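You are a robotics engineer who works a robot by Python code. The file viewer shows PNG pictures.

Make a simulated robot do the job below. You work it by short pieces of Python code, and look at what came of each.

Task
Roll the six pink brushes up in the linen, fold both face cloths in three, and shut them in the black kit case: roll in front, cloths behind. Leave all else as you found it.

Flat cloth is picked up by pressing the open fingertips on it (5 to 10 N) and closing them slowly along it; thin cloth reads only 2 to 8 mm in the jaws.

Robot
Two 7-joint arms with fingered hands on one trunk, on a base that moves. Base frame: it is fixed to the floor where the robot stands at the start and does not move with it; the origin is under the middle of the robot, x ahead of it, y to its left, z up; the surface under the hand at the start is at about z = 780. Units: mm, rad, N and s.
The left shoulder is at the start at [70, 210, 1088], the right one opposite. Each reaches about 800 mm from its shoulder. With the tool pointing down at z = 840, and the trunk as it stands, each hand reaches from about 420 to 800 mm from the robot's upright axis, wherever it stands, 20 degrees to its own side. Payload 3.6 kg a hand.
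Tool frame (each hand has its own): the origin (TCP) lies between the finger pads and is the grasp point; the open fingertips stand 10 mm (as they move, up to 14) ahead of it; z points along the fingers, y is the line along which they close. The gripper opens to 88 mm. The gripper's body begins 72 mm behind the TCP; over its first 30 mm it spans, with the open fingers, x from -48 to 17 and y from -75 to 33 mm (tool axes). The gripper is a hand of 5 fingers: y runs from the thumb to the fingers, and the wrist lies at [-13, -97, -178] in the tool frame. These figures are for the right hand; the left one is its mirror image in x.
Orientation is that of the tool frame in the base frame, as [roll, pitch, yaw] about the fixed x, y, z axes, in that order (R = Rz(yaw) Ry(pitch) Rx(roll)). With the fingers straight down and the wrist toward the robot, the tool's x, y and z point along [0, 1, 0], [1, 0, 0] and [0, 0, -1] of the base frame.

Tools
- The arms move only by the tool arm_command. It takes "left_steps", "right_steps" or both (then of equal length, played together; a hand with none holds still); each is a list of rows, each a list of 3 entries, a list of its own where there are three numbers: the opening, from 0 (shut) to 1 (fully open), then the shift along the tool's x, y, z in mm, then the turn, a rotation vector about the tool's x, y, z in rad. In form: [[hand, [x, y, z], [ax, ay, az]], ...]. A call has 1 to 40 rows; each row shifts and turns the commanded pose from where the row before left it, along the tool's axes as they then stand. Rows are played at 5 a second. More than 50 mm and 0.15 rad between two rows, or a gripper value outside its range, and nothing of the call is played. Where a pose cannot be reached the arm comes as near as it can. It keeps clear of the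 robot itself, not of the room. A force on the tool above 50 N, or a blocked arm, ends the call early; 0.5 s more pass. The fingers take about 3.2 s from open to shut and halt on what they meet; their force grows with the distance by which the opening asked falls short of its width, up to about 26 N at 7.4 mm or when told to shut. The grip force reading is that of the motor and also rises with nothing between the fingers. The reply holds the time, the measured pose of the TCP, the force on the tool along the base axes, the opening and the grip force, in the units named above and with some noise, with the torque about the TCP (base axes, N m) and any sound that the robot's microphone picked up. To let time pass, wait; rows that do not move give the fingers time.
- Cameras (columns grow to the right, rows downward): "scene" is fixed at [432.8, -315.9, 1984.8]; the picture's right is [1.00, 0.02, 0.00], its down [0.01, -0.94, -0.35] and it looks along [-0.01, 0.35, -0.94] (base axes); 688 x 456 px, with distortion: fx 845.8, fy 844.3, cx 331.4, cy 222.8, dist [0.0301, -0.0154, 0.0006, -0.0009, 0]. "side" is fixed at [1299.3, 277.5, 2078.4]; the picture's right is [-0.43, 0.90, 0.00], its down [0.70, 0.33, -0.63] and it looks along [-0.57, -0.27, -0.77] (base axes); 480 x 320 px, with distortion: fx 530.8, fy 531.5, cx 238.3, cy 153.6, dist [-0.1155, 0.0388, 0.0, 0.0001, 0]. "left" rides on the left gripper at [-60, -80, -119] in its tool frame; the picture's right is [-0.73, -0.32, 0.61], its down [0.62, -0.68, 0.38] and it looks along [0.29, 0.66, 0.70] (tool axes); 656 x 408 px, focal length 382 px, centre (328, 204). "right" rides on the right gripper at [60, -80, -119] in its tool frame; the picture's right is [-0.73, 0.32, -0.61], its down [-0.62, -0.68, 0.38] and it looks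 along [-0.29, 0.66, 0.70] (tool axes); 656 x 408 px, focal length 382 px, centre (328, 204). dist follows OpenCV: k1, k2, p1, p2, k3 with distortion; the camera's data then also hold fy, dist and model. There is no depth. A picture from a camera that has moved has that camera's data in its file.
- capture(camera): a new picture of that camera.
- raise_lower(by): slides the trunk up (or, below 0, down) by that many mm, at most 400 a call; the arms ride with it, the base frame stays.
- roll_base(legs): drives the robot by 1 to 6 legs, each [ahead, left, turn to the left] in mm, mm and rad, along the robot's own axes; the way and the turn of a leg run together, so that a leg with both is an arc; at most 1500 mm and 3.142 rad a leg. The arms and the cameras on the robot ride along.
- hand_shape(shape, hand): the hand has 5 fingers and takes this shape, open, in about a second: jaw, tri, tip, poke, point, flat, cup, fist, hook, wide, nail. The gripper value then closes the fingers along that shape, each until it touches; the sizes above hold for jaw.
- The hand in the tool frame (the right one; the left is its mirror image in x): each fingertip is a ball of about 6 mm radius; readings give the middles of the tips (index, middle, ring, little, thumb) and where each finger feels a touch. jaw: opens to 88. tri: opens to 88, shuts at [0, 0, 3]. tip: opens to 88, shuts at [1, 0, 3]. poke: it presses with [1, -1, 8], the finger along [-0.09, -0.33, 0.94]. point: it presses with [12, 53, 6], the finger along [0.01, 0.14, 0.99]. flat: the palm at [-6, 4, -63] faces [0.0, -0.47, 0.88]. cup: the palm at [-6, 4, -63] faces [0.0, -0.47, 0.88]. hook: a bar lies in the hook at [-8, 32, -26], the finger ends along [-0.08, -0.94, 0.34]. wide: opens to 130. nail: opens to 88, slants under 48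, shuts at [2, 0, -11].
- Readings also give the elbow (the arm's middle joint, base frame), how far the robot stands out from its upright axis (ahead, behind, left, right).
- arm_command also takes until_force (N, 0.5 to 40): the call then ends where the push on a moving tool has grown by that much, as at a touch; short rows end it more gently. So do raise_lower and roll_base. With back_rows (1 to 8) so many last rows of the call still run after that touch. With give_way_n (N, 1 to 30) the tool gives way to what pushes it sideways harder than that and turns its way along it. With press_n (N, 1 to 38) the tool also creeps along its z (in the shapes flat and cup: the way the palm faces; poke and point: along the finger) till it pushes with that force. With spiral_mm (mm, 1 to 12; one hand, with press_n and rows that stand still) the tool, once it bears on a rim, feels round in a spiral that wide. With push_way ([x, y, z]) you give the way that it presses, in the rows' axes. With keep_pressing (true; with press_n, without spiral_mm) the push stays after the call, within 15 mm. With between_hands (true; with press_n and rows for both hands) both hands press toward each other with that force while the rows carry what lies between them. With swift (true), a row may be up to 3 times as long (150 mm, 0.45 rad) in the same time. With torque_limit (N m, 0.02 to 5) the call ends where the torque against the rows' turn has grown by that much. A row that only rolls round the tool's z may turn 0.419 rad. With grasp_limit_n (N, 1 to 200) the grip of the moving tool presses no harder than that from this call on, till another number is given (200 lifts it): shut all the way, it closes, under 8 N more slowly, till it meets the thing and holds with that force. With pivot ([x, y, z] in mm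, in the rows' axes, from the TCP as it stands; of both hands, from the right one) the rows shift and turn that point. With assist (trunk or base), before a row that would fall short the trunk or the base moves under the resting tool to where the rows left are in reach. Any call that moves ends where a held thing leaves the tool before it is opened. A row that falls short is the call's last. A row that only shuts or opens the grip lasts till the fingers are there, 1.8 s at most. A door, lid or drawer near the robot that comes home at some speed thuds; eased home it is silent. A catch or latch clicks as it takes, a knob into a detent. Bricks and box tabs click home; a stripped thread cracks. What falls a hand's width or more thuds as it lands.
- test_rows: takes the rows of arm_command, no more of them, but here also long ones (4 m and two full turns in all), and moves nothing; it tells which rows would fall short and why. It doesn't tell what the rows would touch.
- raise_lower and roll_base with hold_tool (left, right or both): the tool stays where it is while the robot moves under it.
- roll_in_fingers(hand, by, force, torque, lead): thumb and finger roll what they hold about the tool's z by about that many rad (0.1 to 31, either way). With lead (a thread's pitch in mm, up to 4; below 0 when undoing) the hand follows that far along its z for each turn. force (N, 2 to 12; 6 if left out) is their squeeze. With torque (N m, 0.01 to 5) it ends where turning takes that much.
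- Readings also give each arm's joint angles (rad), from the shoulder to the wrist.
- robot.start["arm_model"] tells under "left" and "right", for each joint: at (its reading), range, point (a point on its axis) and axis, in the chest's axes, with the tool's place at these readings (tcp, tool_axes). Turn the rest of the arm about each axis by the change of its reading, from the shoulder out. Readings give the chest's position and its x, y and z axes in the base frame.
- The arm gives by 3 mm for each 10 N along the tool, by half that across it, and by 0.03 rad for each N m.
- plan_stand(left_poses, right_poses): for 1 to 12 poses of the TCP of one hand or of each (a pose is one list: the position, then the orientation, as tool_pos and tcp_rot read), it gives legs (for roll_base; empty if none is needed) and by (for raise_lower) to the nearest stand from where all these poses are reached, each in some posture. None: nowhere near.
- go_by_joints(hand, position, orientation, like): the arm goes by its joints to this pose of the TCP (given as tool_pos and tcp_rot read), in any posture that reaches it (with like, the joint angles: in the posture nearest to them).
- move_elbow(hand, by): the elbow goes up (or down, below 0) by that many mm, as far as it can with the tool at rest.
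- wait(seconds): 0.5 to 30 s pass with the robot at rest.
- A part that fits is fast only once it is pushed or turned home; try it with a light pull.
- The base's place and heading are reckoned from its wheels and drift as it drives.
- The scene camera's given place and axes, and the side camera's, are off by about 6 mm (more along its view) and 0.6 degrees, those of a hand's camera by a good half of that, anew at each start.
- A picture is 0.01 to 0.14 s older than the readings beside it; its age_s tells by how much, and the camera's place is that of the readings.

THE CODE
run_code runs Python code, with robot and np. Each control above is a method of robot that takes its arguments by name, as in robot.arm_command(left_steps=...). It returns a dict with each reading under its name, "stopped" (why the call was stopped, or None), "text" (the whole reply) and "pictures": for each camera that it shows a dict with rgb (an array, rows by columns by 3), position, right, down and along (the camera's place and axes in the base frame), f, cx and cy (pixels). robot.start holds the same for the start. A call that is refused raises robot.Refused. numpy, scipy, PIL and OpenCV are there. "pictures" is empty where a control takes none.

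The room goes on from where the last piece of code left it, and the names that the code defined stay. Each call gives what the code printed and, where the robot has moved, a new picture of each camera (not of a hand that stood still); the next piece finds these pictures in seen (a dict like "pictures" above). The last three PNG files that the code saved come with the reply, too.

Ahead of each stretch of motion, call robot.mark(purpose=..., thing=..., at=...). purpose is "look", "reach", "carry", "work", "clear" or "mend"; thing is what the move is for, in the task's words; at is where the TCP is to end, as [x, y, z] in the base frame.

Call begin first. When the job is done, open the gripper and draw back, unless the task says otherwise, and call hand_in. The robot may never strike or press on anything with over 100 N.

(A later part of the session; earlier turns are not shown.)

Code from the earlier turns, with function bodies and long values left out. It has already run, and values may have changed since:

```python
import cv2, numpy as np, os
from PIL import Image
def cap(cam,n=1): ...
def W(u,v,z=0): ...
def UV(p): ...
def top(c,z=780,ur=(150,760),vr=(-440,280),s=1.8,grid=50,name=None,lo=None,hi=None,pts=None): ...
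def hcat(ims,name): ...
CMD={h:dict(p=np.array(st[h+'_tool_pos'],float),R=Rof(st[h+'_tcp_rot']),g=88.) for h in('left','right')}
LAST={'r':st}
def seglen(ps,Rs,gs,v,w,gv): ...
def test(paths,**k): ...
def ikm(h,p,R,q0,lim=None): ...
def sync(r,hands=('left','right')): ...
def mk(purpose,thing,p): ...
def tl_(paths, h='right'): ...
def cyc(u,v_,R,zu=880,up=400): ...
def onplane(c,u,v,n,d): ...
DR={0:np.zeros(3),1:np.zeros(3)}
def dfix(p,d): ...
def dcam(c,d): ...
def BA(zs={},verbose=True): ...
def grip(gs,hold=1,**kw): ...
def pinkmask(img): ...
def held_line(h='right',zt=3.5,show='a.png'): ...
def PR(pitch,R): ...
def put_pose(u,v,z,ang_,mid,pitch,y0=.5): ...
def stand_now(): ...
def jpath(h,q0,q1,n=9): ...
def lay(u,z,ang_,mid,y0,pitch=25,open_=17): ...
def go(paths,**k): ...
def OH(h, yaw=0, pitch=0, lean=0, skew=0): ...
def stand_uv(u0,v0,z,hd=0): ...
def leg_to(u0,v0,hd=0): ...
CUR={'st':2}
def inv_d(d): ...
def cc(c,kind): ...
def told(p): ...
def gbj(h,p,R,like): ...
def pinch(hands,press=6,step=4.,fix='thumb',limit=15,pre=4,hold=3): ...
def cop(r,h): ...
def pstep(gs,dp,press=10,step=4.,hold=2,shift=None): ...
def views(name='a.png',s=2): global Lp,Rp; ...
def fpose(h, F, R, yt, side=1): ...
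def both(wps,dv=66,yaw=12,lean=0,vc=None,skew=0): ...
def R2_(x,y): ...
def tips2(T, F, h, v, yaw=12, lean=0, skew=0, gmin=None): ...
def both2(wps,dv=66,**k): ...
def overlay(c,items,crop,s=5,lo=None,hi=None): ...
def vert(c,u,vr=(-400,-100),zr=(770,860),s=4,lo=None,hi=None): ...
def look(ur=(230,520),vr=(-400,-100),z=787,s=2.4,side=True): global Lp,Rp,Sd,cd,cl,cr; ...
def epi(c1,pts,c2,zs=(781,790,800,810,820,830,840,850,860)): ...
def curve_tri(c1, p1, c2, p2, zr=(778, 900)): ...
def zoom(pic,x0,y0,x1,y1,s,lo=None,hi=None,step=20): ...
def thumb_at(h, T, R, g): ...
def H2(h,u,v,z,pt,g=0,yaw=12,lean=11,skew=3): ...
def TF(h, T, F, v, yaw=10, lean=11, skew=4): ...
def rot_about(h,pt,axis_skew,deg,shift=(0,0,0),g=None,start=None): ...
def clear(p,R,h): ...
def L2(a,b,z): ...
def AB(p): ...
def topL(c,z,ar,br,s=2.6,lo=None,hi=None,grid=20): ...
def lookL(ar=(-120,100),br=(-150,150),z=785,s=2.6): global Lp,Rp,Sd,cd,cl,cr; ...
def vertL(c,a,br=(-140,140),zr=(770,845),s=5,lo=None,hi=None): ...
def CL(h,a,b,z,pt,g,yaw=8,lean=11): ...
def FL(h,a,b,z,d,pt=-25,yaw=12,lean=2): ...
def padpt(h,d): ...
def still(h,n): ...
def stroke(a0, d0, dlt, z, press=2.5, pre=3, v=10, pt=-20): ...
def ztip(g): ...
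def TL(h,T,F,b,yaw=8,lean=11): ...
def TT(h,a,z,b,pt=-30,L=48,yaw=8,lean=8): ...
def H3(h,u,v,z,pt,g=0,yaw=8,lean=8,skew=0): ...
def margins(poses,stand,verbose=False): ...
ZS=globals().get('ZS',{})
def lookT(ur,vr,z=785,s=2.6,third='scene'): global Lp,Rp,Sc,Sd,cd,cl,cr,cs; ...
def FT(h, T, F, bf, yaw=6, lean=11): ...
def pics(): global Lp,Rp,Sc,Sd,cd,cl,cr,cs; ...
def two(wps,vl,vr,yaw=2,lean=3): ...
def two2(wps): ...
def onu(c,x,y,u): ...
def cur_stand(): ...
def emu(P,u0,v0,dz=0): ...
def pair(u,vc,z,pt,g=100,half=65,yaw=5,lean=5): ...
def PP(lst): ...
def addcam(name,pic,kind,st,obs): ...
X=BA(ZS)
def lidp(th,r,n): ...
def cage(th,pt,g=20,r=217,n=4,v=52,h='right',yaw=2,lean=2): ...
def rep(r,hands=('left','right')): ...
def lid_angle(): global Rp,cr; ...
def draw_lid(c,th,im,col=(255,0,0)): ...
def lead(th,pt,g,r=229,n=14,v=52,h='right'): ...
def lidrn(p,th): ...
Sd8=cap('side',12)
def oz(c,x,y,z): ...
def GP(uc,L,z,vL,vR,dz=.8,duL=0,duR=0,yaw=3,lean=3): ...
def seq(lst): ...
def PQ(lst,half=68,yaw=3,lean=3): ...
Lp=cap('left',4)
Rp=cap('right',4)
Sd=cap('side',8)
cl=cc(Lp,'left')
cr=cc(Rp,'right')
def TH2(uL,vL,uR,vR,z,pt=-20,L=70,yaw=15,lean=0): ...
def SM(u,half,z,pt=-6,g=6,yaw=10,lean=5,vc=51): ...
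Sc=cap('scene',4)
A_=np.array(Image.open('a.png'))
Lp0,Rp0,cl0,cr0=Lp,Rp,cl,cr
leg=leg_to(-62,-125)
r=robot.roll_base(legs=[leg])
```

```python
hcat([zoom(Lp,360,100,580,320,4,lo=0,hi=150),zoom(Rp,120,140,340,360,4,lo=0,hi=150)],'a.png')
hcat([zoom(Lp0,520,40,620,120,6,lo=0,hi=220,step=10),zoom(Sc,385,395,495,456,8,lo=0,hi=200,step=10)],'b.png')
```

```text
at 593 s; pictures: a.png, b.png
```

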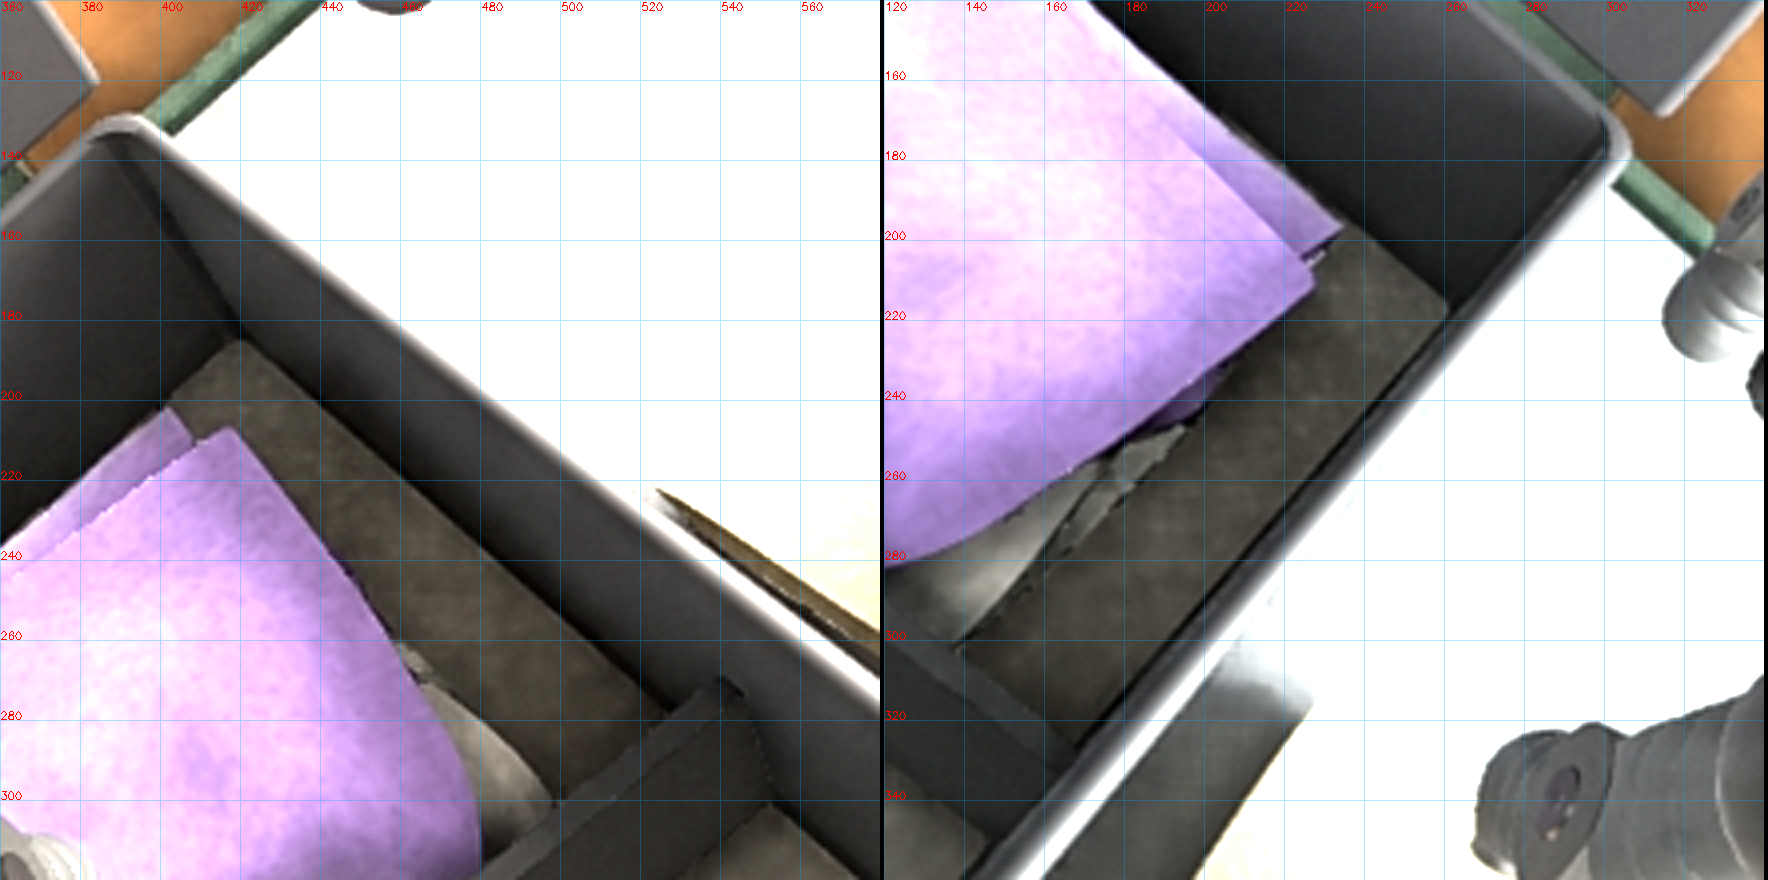

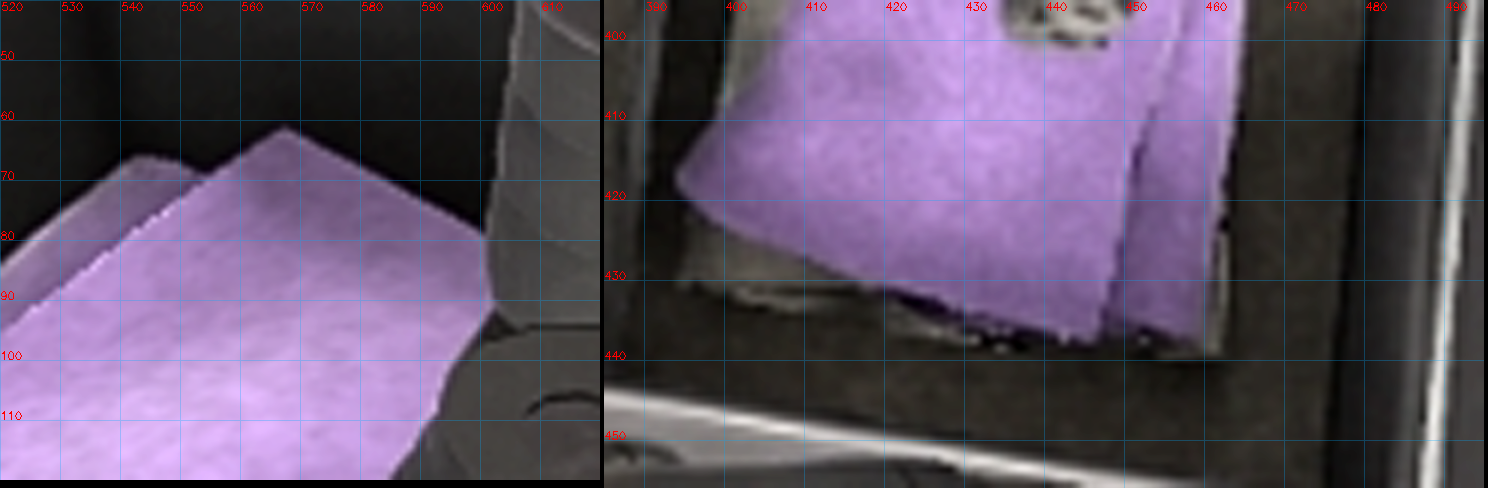

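```python
DR[5]=DR[4].copy()
addcam('L50',Lp,'left',5,{'pFR':(417,206),'floorFR':(420.5,184),'divR':(543,271.5)})
addcam('R50',Rp,'right',5,{'pFR':(228,210.5),'floorFR':(261.5,217)})
addcam('L41',Lp0,'left',4,{'pFR':(567.5,61)})
addcam('S41',Sc,'scene',0,{'pFR':(446.5,438)})
addcam('D41',Sd8,'side',0,{'divR':(211,181.8)})
ZS['floorFR']=(787,1.5);ZS['divR']=(823,1.5)
X4={k:told(v) for k,v in X.items()}
X=BA(ZS);CUR['st']=5
for k in ['lidNL','lidFL','lidNR','lidFR','tabNR','tabFL','tNL','pFR','floorFR','divR']: print(k,AB(told(X[k])))
cl=cc(Lp,'left');cr=cc(Rp,'right')
print(oz(cl,420.5,184,787),oz(cl,543,271.5,823),oz(cr,261.5,217,787),oz(cl,552,301,787))
```

```text
rms 0.5418340549059771 max 2.5373210054623314
scene [-1.86 -1.26 -2.13 -5.08 -4.4  -2.19]
side [ 0.73 -1.23 -2.1   4.62 -0.21  4.33]
left [ 0.09  5.66 -6.88 -2.09 -6.85 -8.02]
right [ 1.76 -0.62 -4.56 -1.38  1.16  0.37]
{0: array([0., 0., 0.]), 1: array([-0.9 , -0.38,  0.83]), 2: array([-1.06, -5.71, -6.14]), 3: array([-5.67, -5.87, -1.89]), 4: array([ -3.49,  -6.48, -10.94]), 5: array([ -3.97, -10.67,  -7.21])}
lidNL [444.7 211.1 857.9]
lidFL [659.  213.4 854.9]
lidNR [ 447.4 -101.7  855.3]
lidFR [660.6 -99.9 855.5]
tabNR [421.5  25.4 855.6]
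tabFL [443.   84.3 856.1]
tNL [175.9 262.2 780. ]
pFR [609.2 -76.4 825.7]
floorFR [652.8 -94.5 786.9]
divR [529.4 -97.7 823.4]
[653.2 -94.3 787. ] [529.6 -97.9 823. ] [652.3 -94.7 787. ] [526.7 -95.8 787. ]
at 593 s; pictures: none, as the robot has not moved
```

```python
def RP(u,vc,z,pt=0,g=0,half=46,yaw=8,lean=8): return H3('left',u,vc+half,z,pt,g,yaw,lean),H3('right',u,vc-half,z,pt,g,yaw,lean)
P=seq([RP(548,-170,905,-2,78,48),RP(541,-250,868,-1,96)])
print(test(seq([RP(548,-170,905,-2,78,48),RP(541,-250,868,-1,96),RP(541,-250,790,0,96)]))[:200])
mk('reach','linen roll',W(541,-204,790))
r=go(P,v=[30,24],gv=7)
lookT((440,640),(-400,-80),z=800,s=2.3)
```

```text
every row is in reach
left fingertips at the last pose, as now bent (base frame): [[533.0, -294.0, 787.0], [537.0, -281.0, 785.0], [541.0, -267.0, 787.0], [547.0, -254.0, 795.0], [477.0, -273.0, 787.0
rows 9 t 596.3 stopped: None
   left uvz [ 541.  -205.9  867.7] F [ 0.   0.  -0.4] w 92.0 grip 0.1
   right uvz [ 541.3 -296.9  867.7] F [-0.7 -0.2 -1.1] w 92.9 grip 0.1
left [[588.8, -217.7, 867.5], [595.8, -204.6, 866.3], [597.4, -190.6, 867.3], [486.8, -198.1, 868.3]]
right [[593.6, -284.5, 868.7], [596.7, -298.8, 866.0], [598.3, -313.5, 867.1], [487.5, -304.0, 866.5]]
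at 596 s; pictures: scene, right, left, side, a.png, b.png, c.png
```

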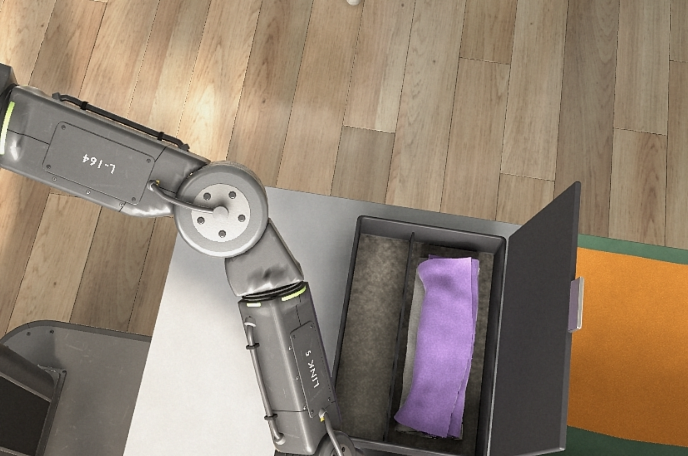

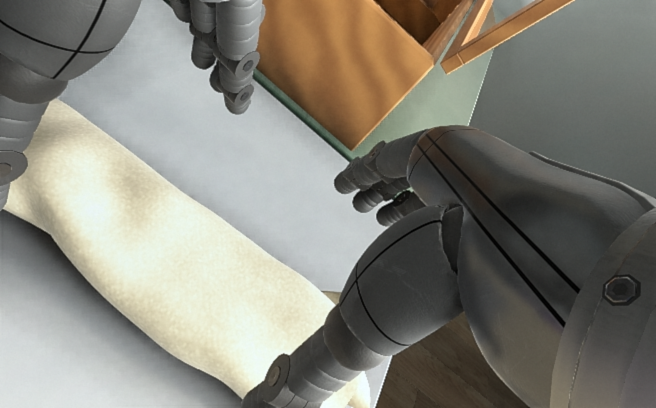

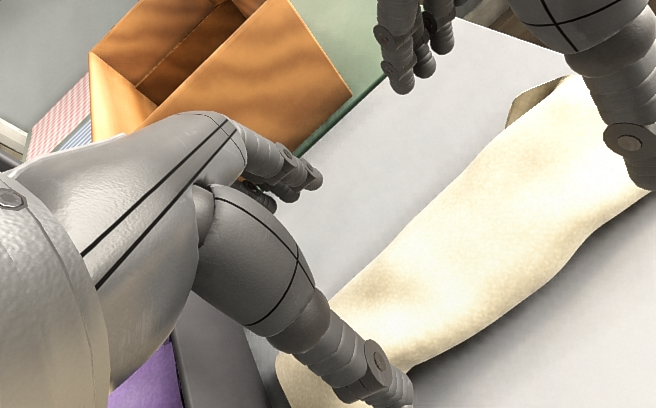

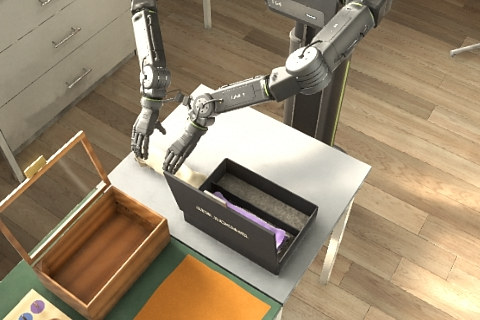

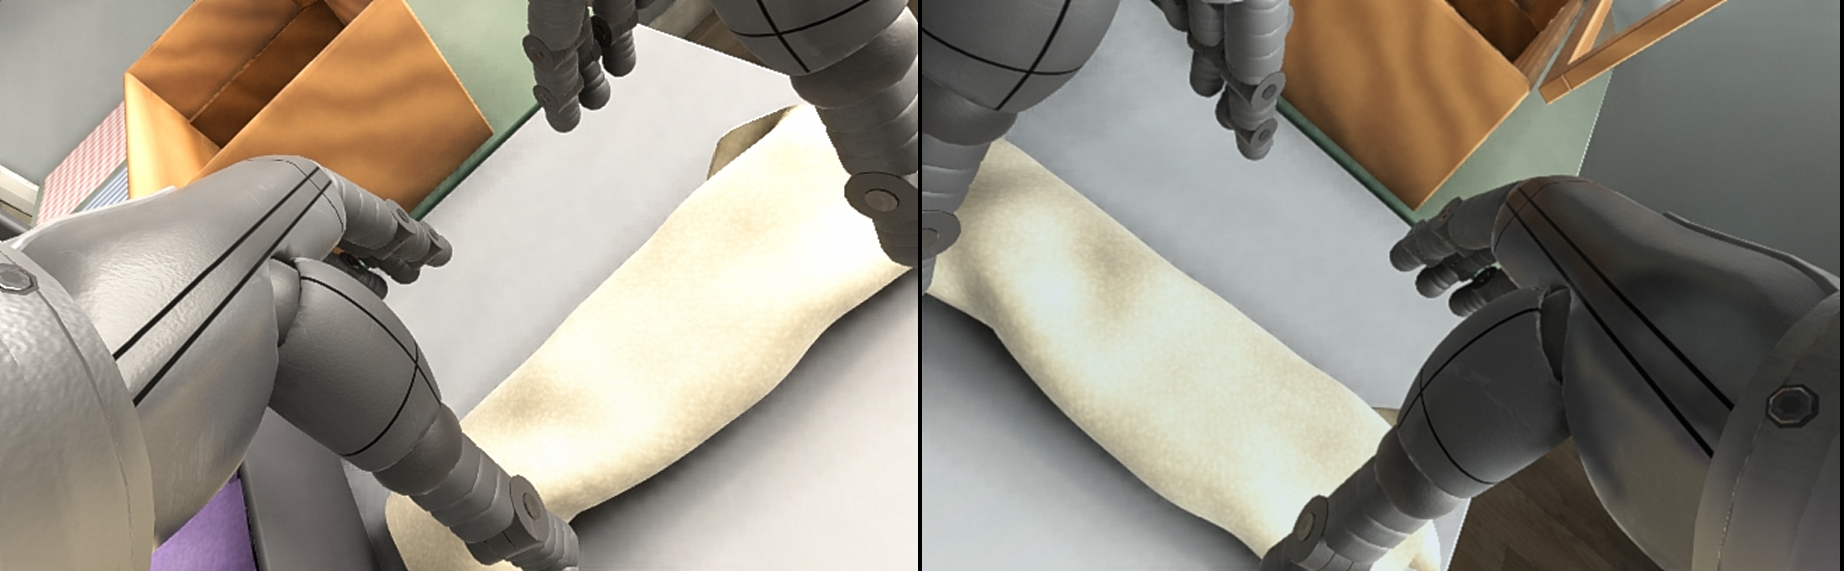

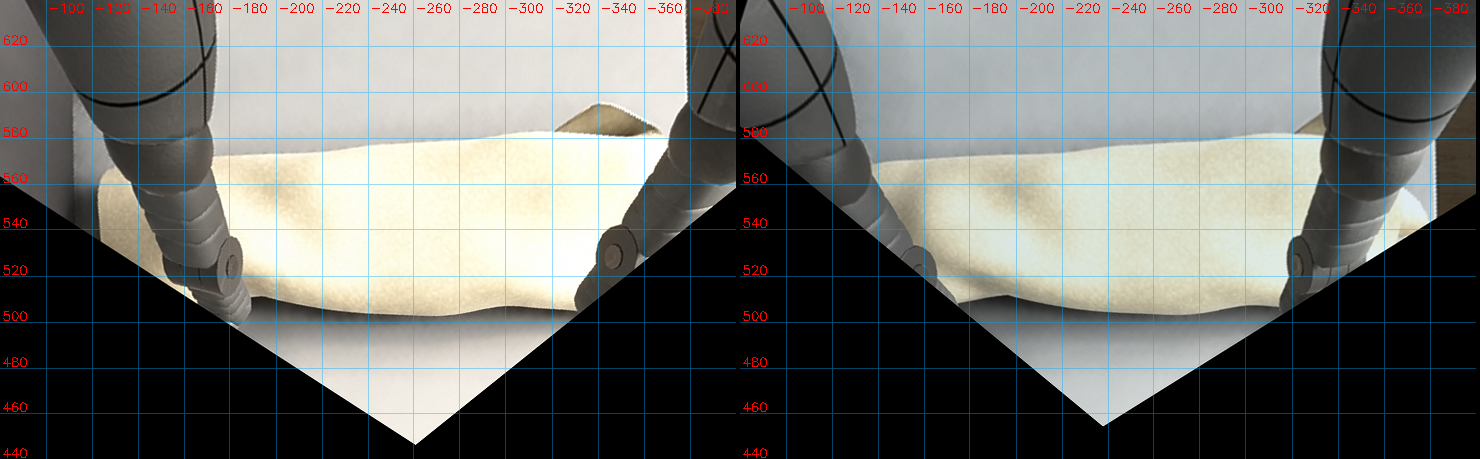

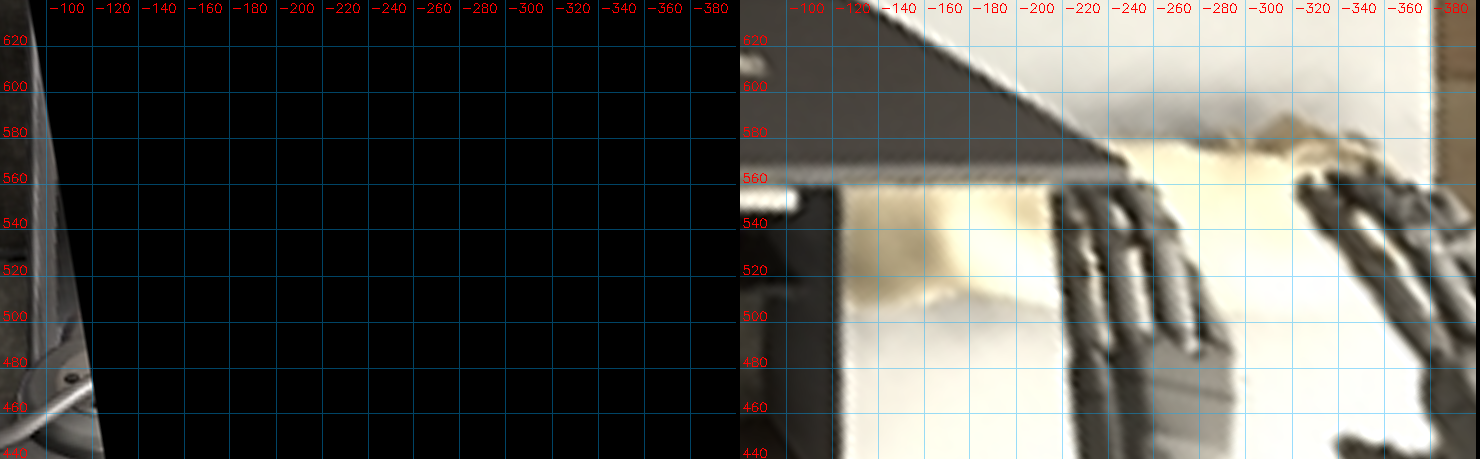

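```python
def RG(L,z,vL,vR,dz=2.0): return GP(541,L,z,vL,vR,dz=dz,duL=-1.5,duR=2,yaw=8,lean=8)
r=go(seq([RG(106,815,-198,-304),RG(102,788,-198,-304)]),v=[24,11],gv=7,grasp_limit_n=7)
P=seq([RG(70,787.8,-200,-302,1.5),RG(36,787.8,-202.5,-299.5,.8)])
for h in P: P[h].append((P[h][-1][0],P[h][-1][1],0))
r=go(P,v=8,gv=5.5,grasp_limit_n=7,hold=3)
lookT((440,640),(-400,-80),z=800,s=2.3)
```

```text
rows 5 t 598.7 stopped: None
   left uvz [ 540.  -206.2  790. ] F [-0.2 -0.6  2.6] w 89.0 grip 0.0
   right uvz [ 542.8 -297.5  789.8] F [-1.  -1.  -0.7] w 89.9 grip 0.1
rows 20 t 605.9 stopped: None
   left uvz [ 539.7 -205.3  790.9] F [ 1.3 -0.4  0.9] w 20.2 grip 7.3
   right uvz [ 543.5 -297.9  790.9] F [-1.7 -1.  -0.1] w 30.1 grip 2.6
left [[554.1, -212.7, 788.7], [556.7, -199.5, 788.2], [554.9, -184.8, 787.9], [528.5, -203.6, 789.4]]
right [[561.9, -290.1, 789.3], [568.3, -303.5, 787.6], [563.3, -318.1, 786.9], [524.4, -300.6, 788.2]]
at 606 s; pictures: scene, right, left, side, a.png, b.png, c.png
```

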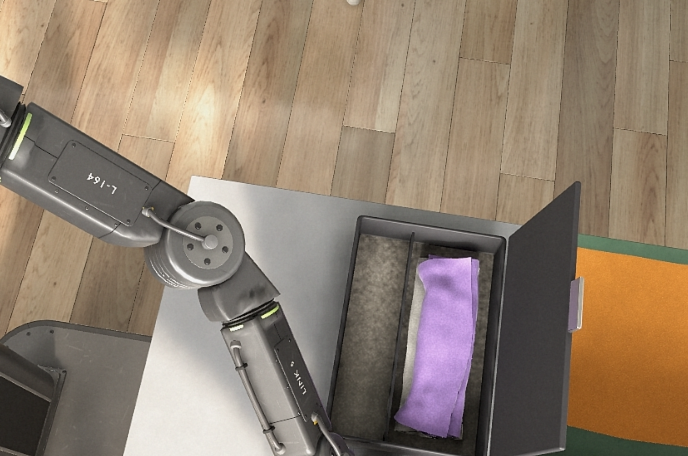

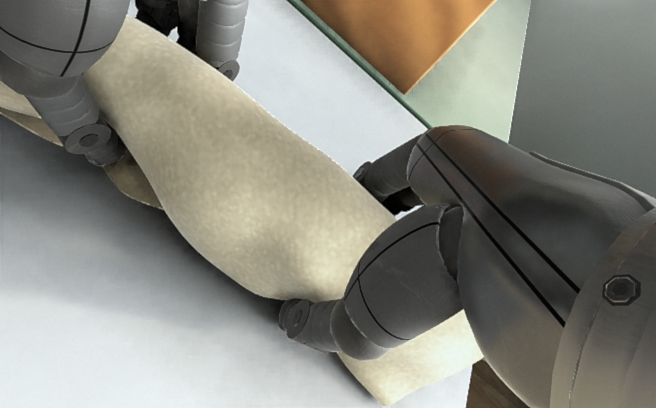

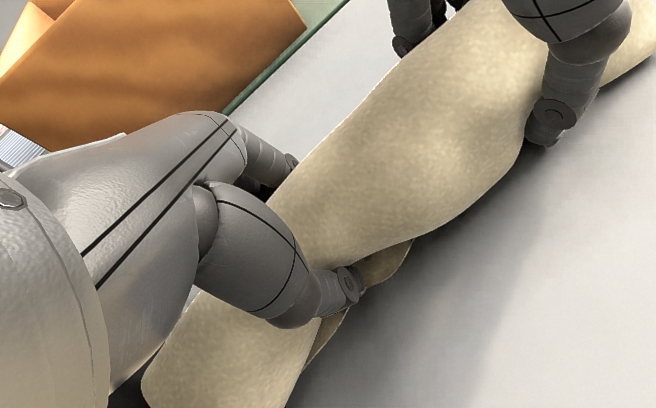

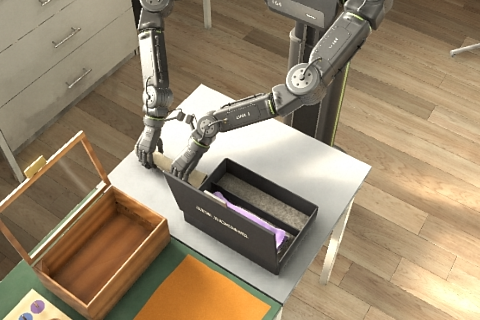

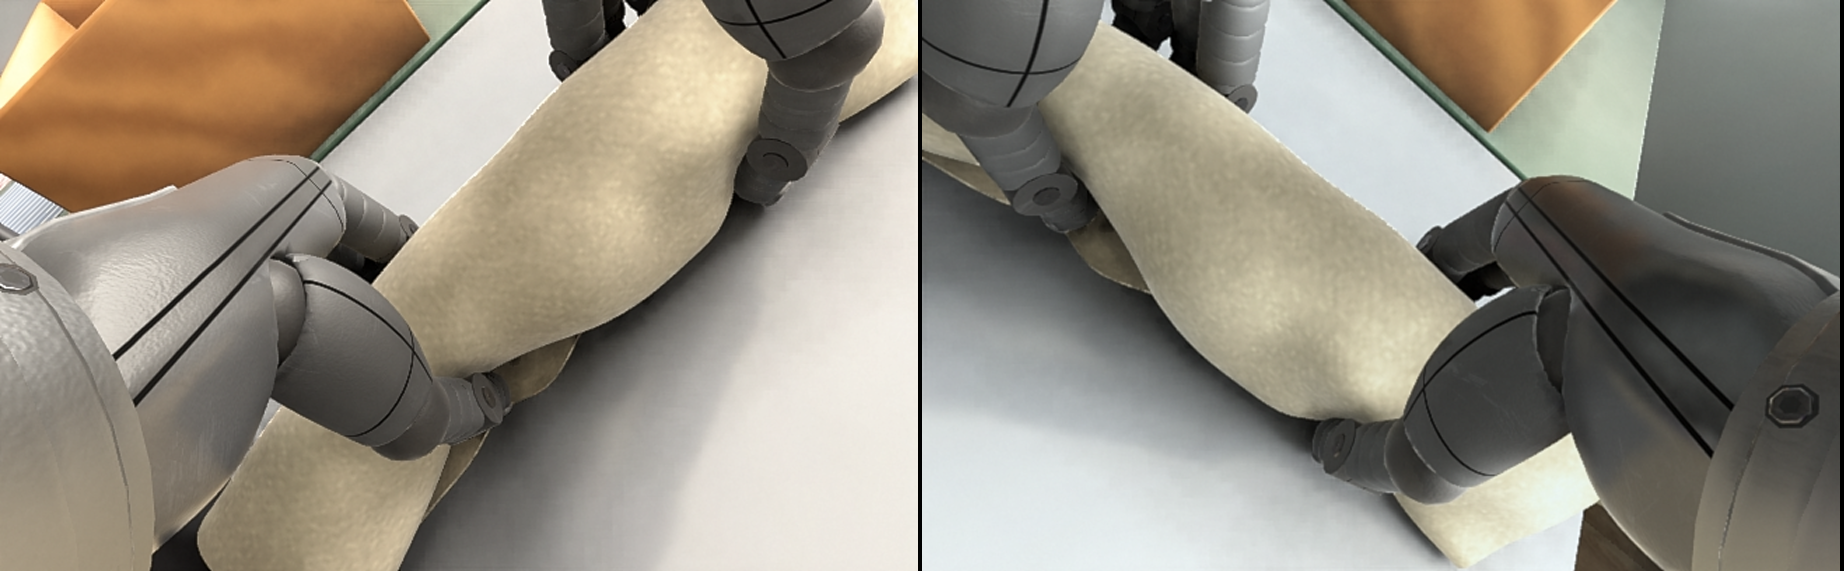

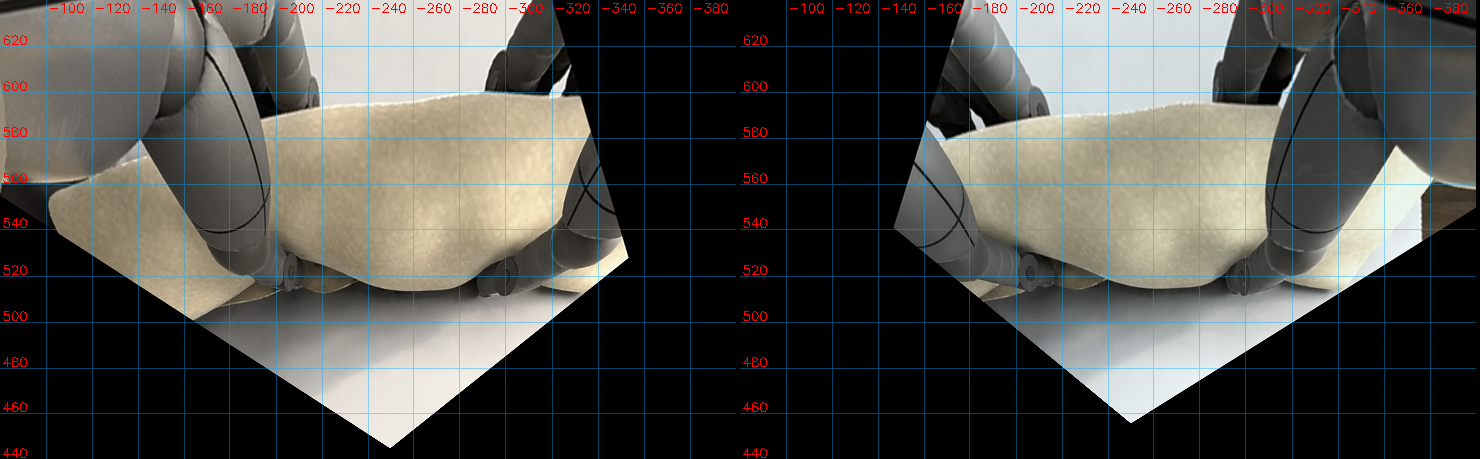

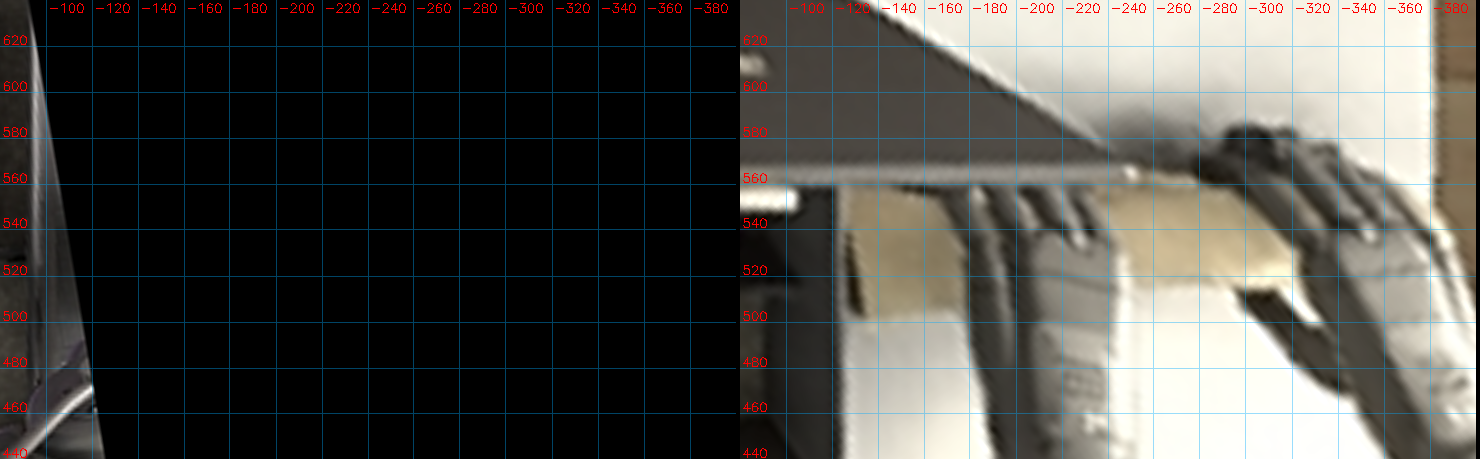

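```python
r=go({h:[(CMD[h]['p'],CMD[h]['R'],0)] for h in CMD},hold=3,grasp_limit_n=9)
print([l for l in r['text'].split('\n') if 'touch' in l or 'feel' in l])
pics()
```

```text
rows 4 t 607.3 stopped: None
   left uvz [ 539.8 -205.4  791.2] F [ 1.3 -0.3  1.9] w 15.4 grip 8.9
   right uvz [ 543.4 -297.9  790.9] F [-1.9 -0.9 -0.3] w 28.8 grip 3.7
['left_touch: [-, [13.3, 11.4, 8.2], -, -, -]', 'right_touch: [-, [-13.2, 19.4, 9.1], -, -, -]']
at 607 s; pictures: scene, left, side, a.png
```

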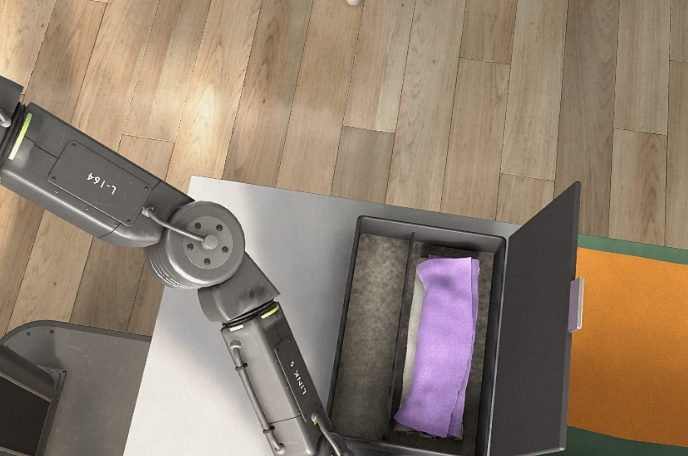

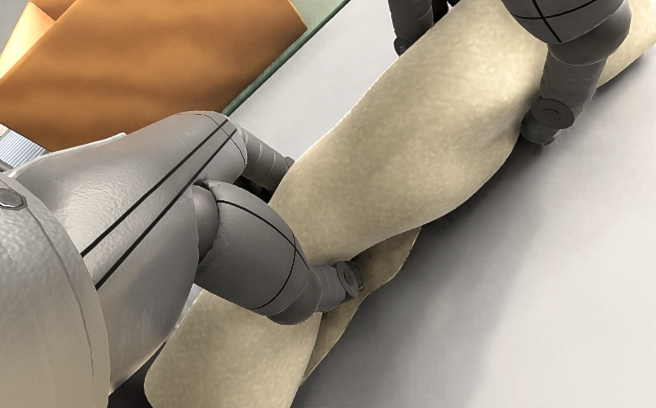

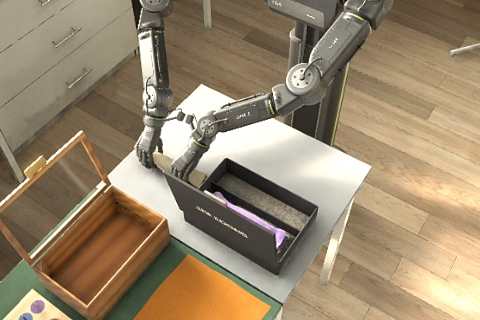

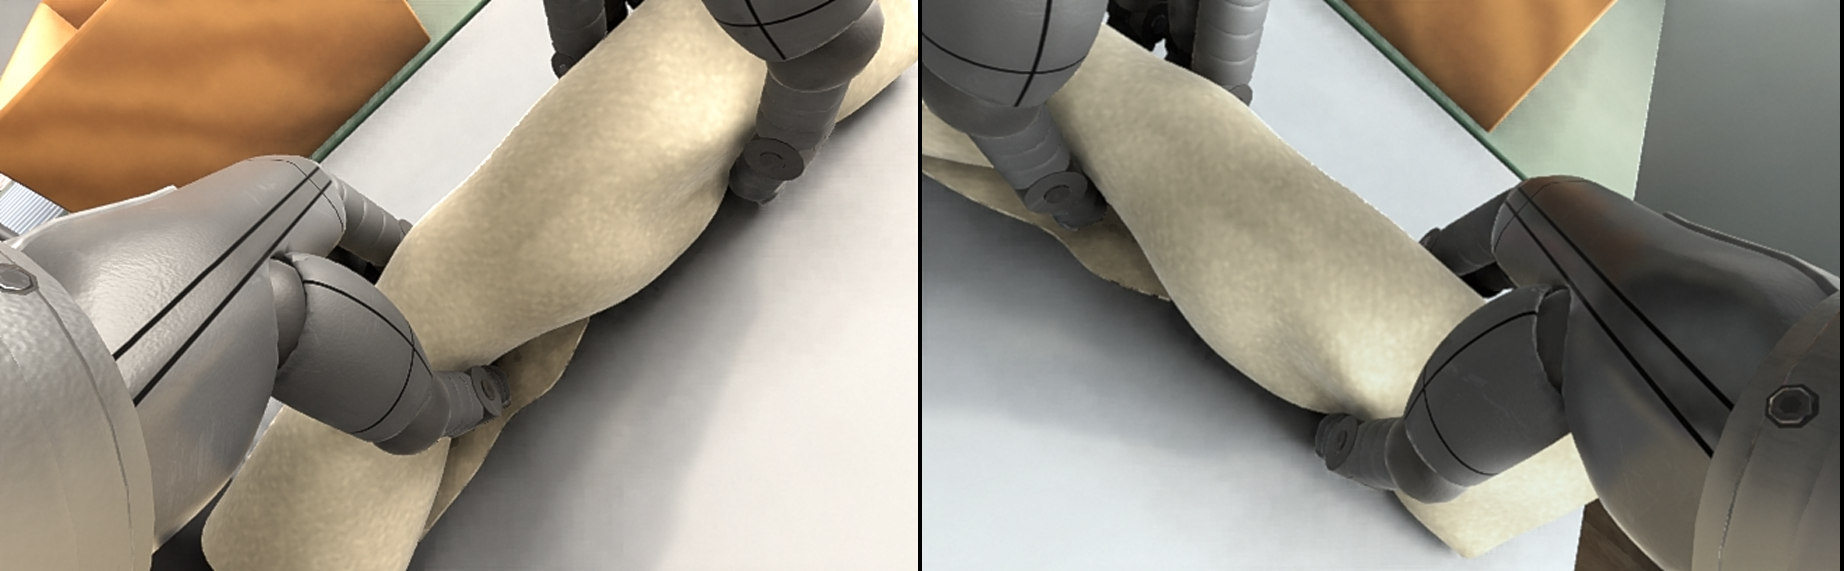

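```python
sync(LAST['r'])
for h in CMD: CMD[h]['g']=0
mk('carry','linen roll',W(490,100,810))
P={h:[(CMD[h]['p']+[0,0,4],CMD[h]['R'],0),(CMD[h]['p']+[0,0,32],CMD[h]['R'],0)] for h in CMD}
try: r=go(P,v=[3,10],hold=1)
except RuntimeError as e: print(e)
print([l for l in LAST['r']['text'].split('\n') if 'touch' in l or 'feel' in l])
lookT((440,640),(-400,-80),z=830,s=2.3)
hcat([zoom(Sd,120,130,215,215,9,step=10)],'c.png')
```

```text
rows 6 t 609.2 stopped: None
   left uvz [ 539.8 -205.1  822.2] F [ 1.3 -0.  -1.4] w 14.5 grip 8.7
   right uvz [ 543.3 -297.9  822.1] F [-2.  -0.4 -1.6] w 20.2 grip 9.3
[]
left [[552.8, -212.5, 819.8], [553.2, -198.0, 819.3], [551.5, -183.8, 818.8], [531.5, -206.8, 821.1]]
right [[557.2, -291.3, 819.9], [560.0, -303.7, 817.8], [559.7, -319.4, 818.1], [529.9, -299.8, 819.7]]
at 609 s; pictures: scene, right, left, side, a.png, b.png, c.png
```

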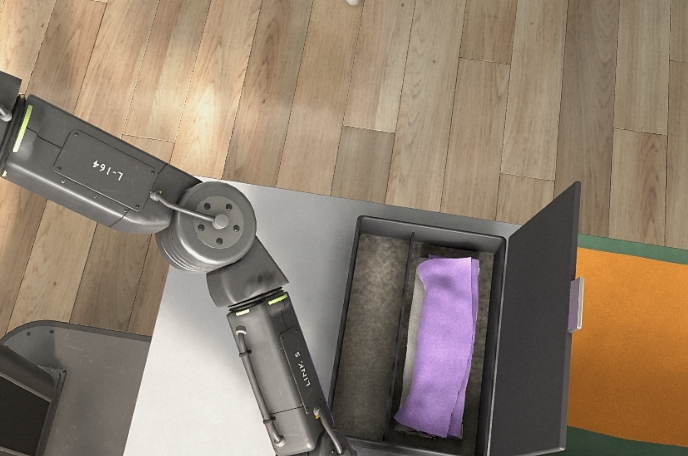

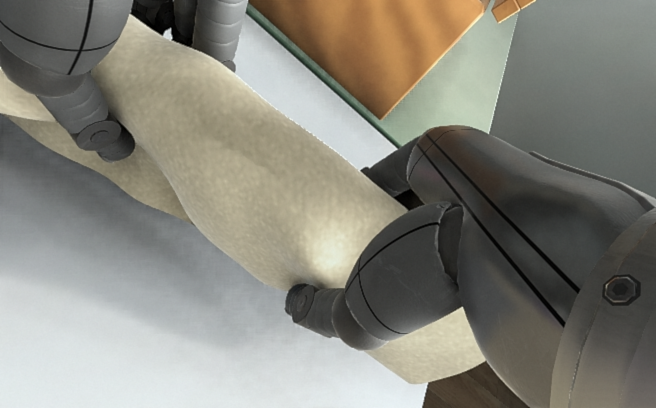

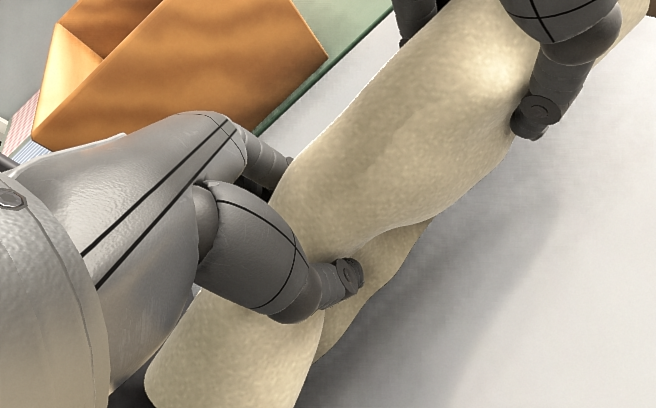

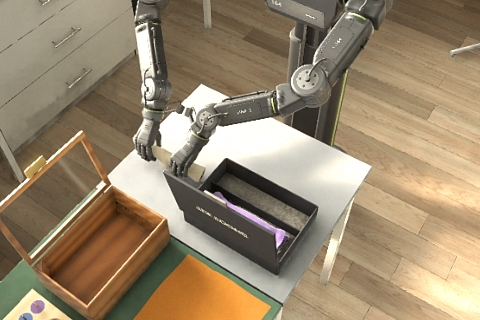

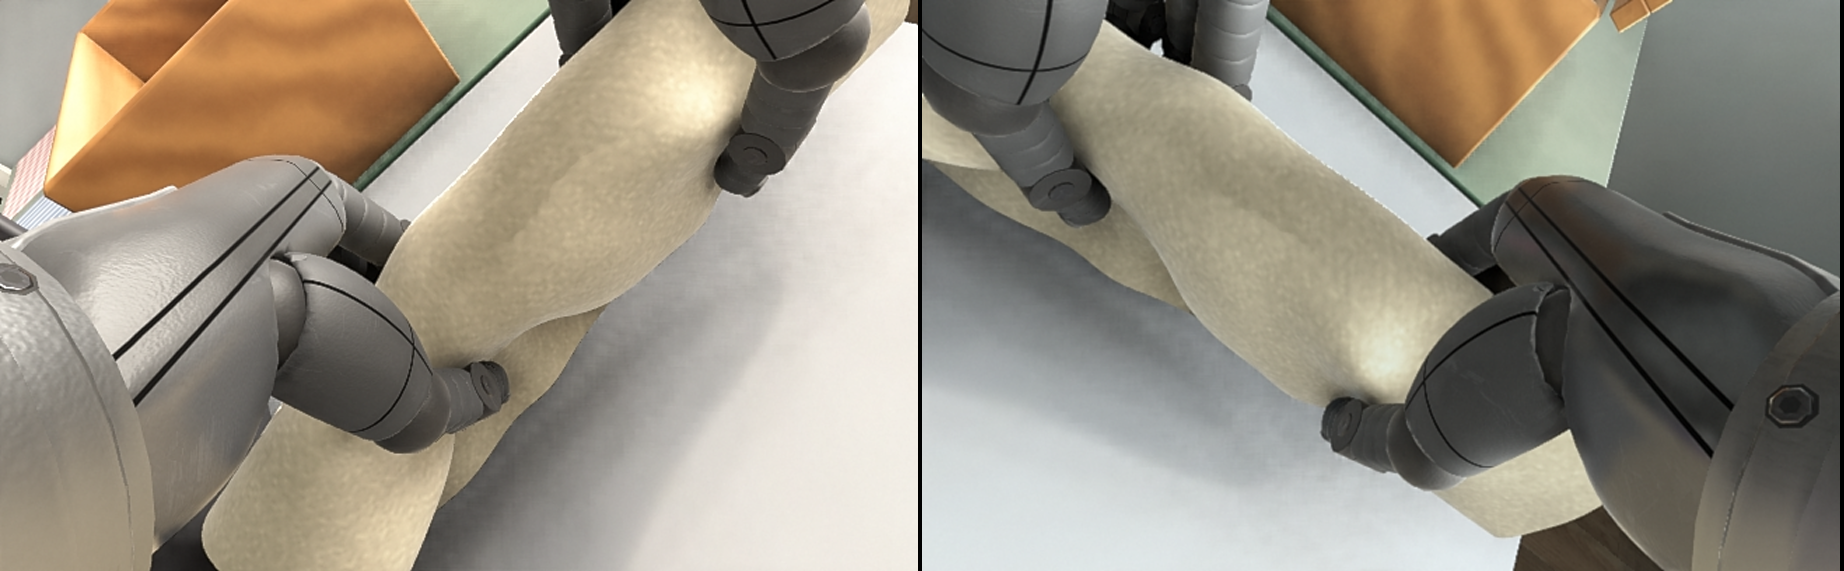

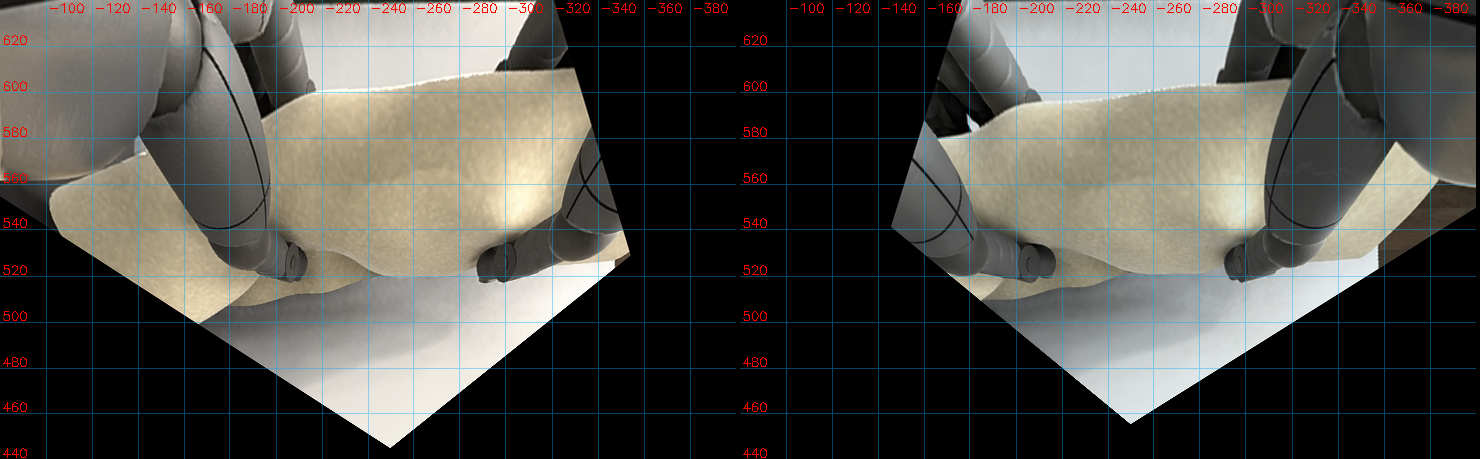

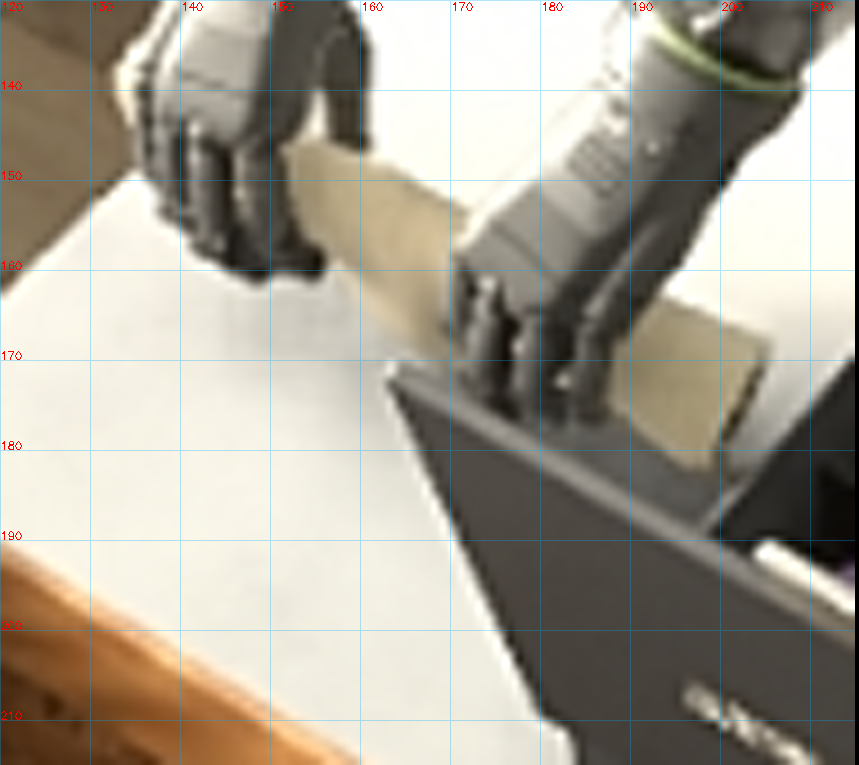

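```python
def RC(u,vc,z,pt=0,g=0,du=1.0): 
    a,b=RP(u,vc,z,pt,g,46.4);return (a[0]-W(du,0,0),a[1],g),(b[0]+W(du,0,0),b[1],g)
lst=[RC(535,-249,865),RC(510,-215,908),RC(465,-80,915),RC(450,30,912),RC(450,50,905)]
print(test(seq(lst+[RC(480,50,870,8),RC(490,50,812,10)]))[:300])
r=go(seq(lst),v=[18,26,30,28,14])
pics()
hcat([zoom(Sd,200,120,320,240,7,step=10,lo=0,hi=255),zoom(Sc,270,240,420,456,4,step=10)],'b.png')
```

```text
every row is in reach
left fingertips at the last pose, as now bent (base frame): [[508.0, 16.0, 806.0], [510.0, 30.0, 806.0], [510.0, 45.0, 807.0], [517.0, 57.0, 814.0], [488.0, 25.0, 812.0]]
right fingertips at the last pose, as now bent (base frame): [[499.0, -61.0, 807.0], [501.0, -75.0, 804.0],
rows 15 t 613.7 stopped: None
   left uvz [447.8  96.3 904.8] F [ 1.2  0.7 -0.7] w 13.3 grip 7.8
   right uvz [450.1   4.  904.1] F [-2.7 -1.9 -1.1] w 16.6 grip 9.4
at 614 s; pictures: scene, right, left, side, a.png, b.png
```

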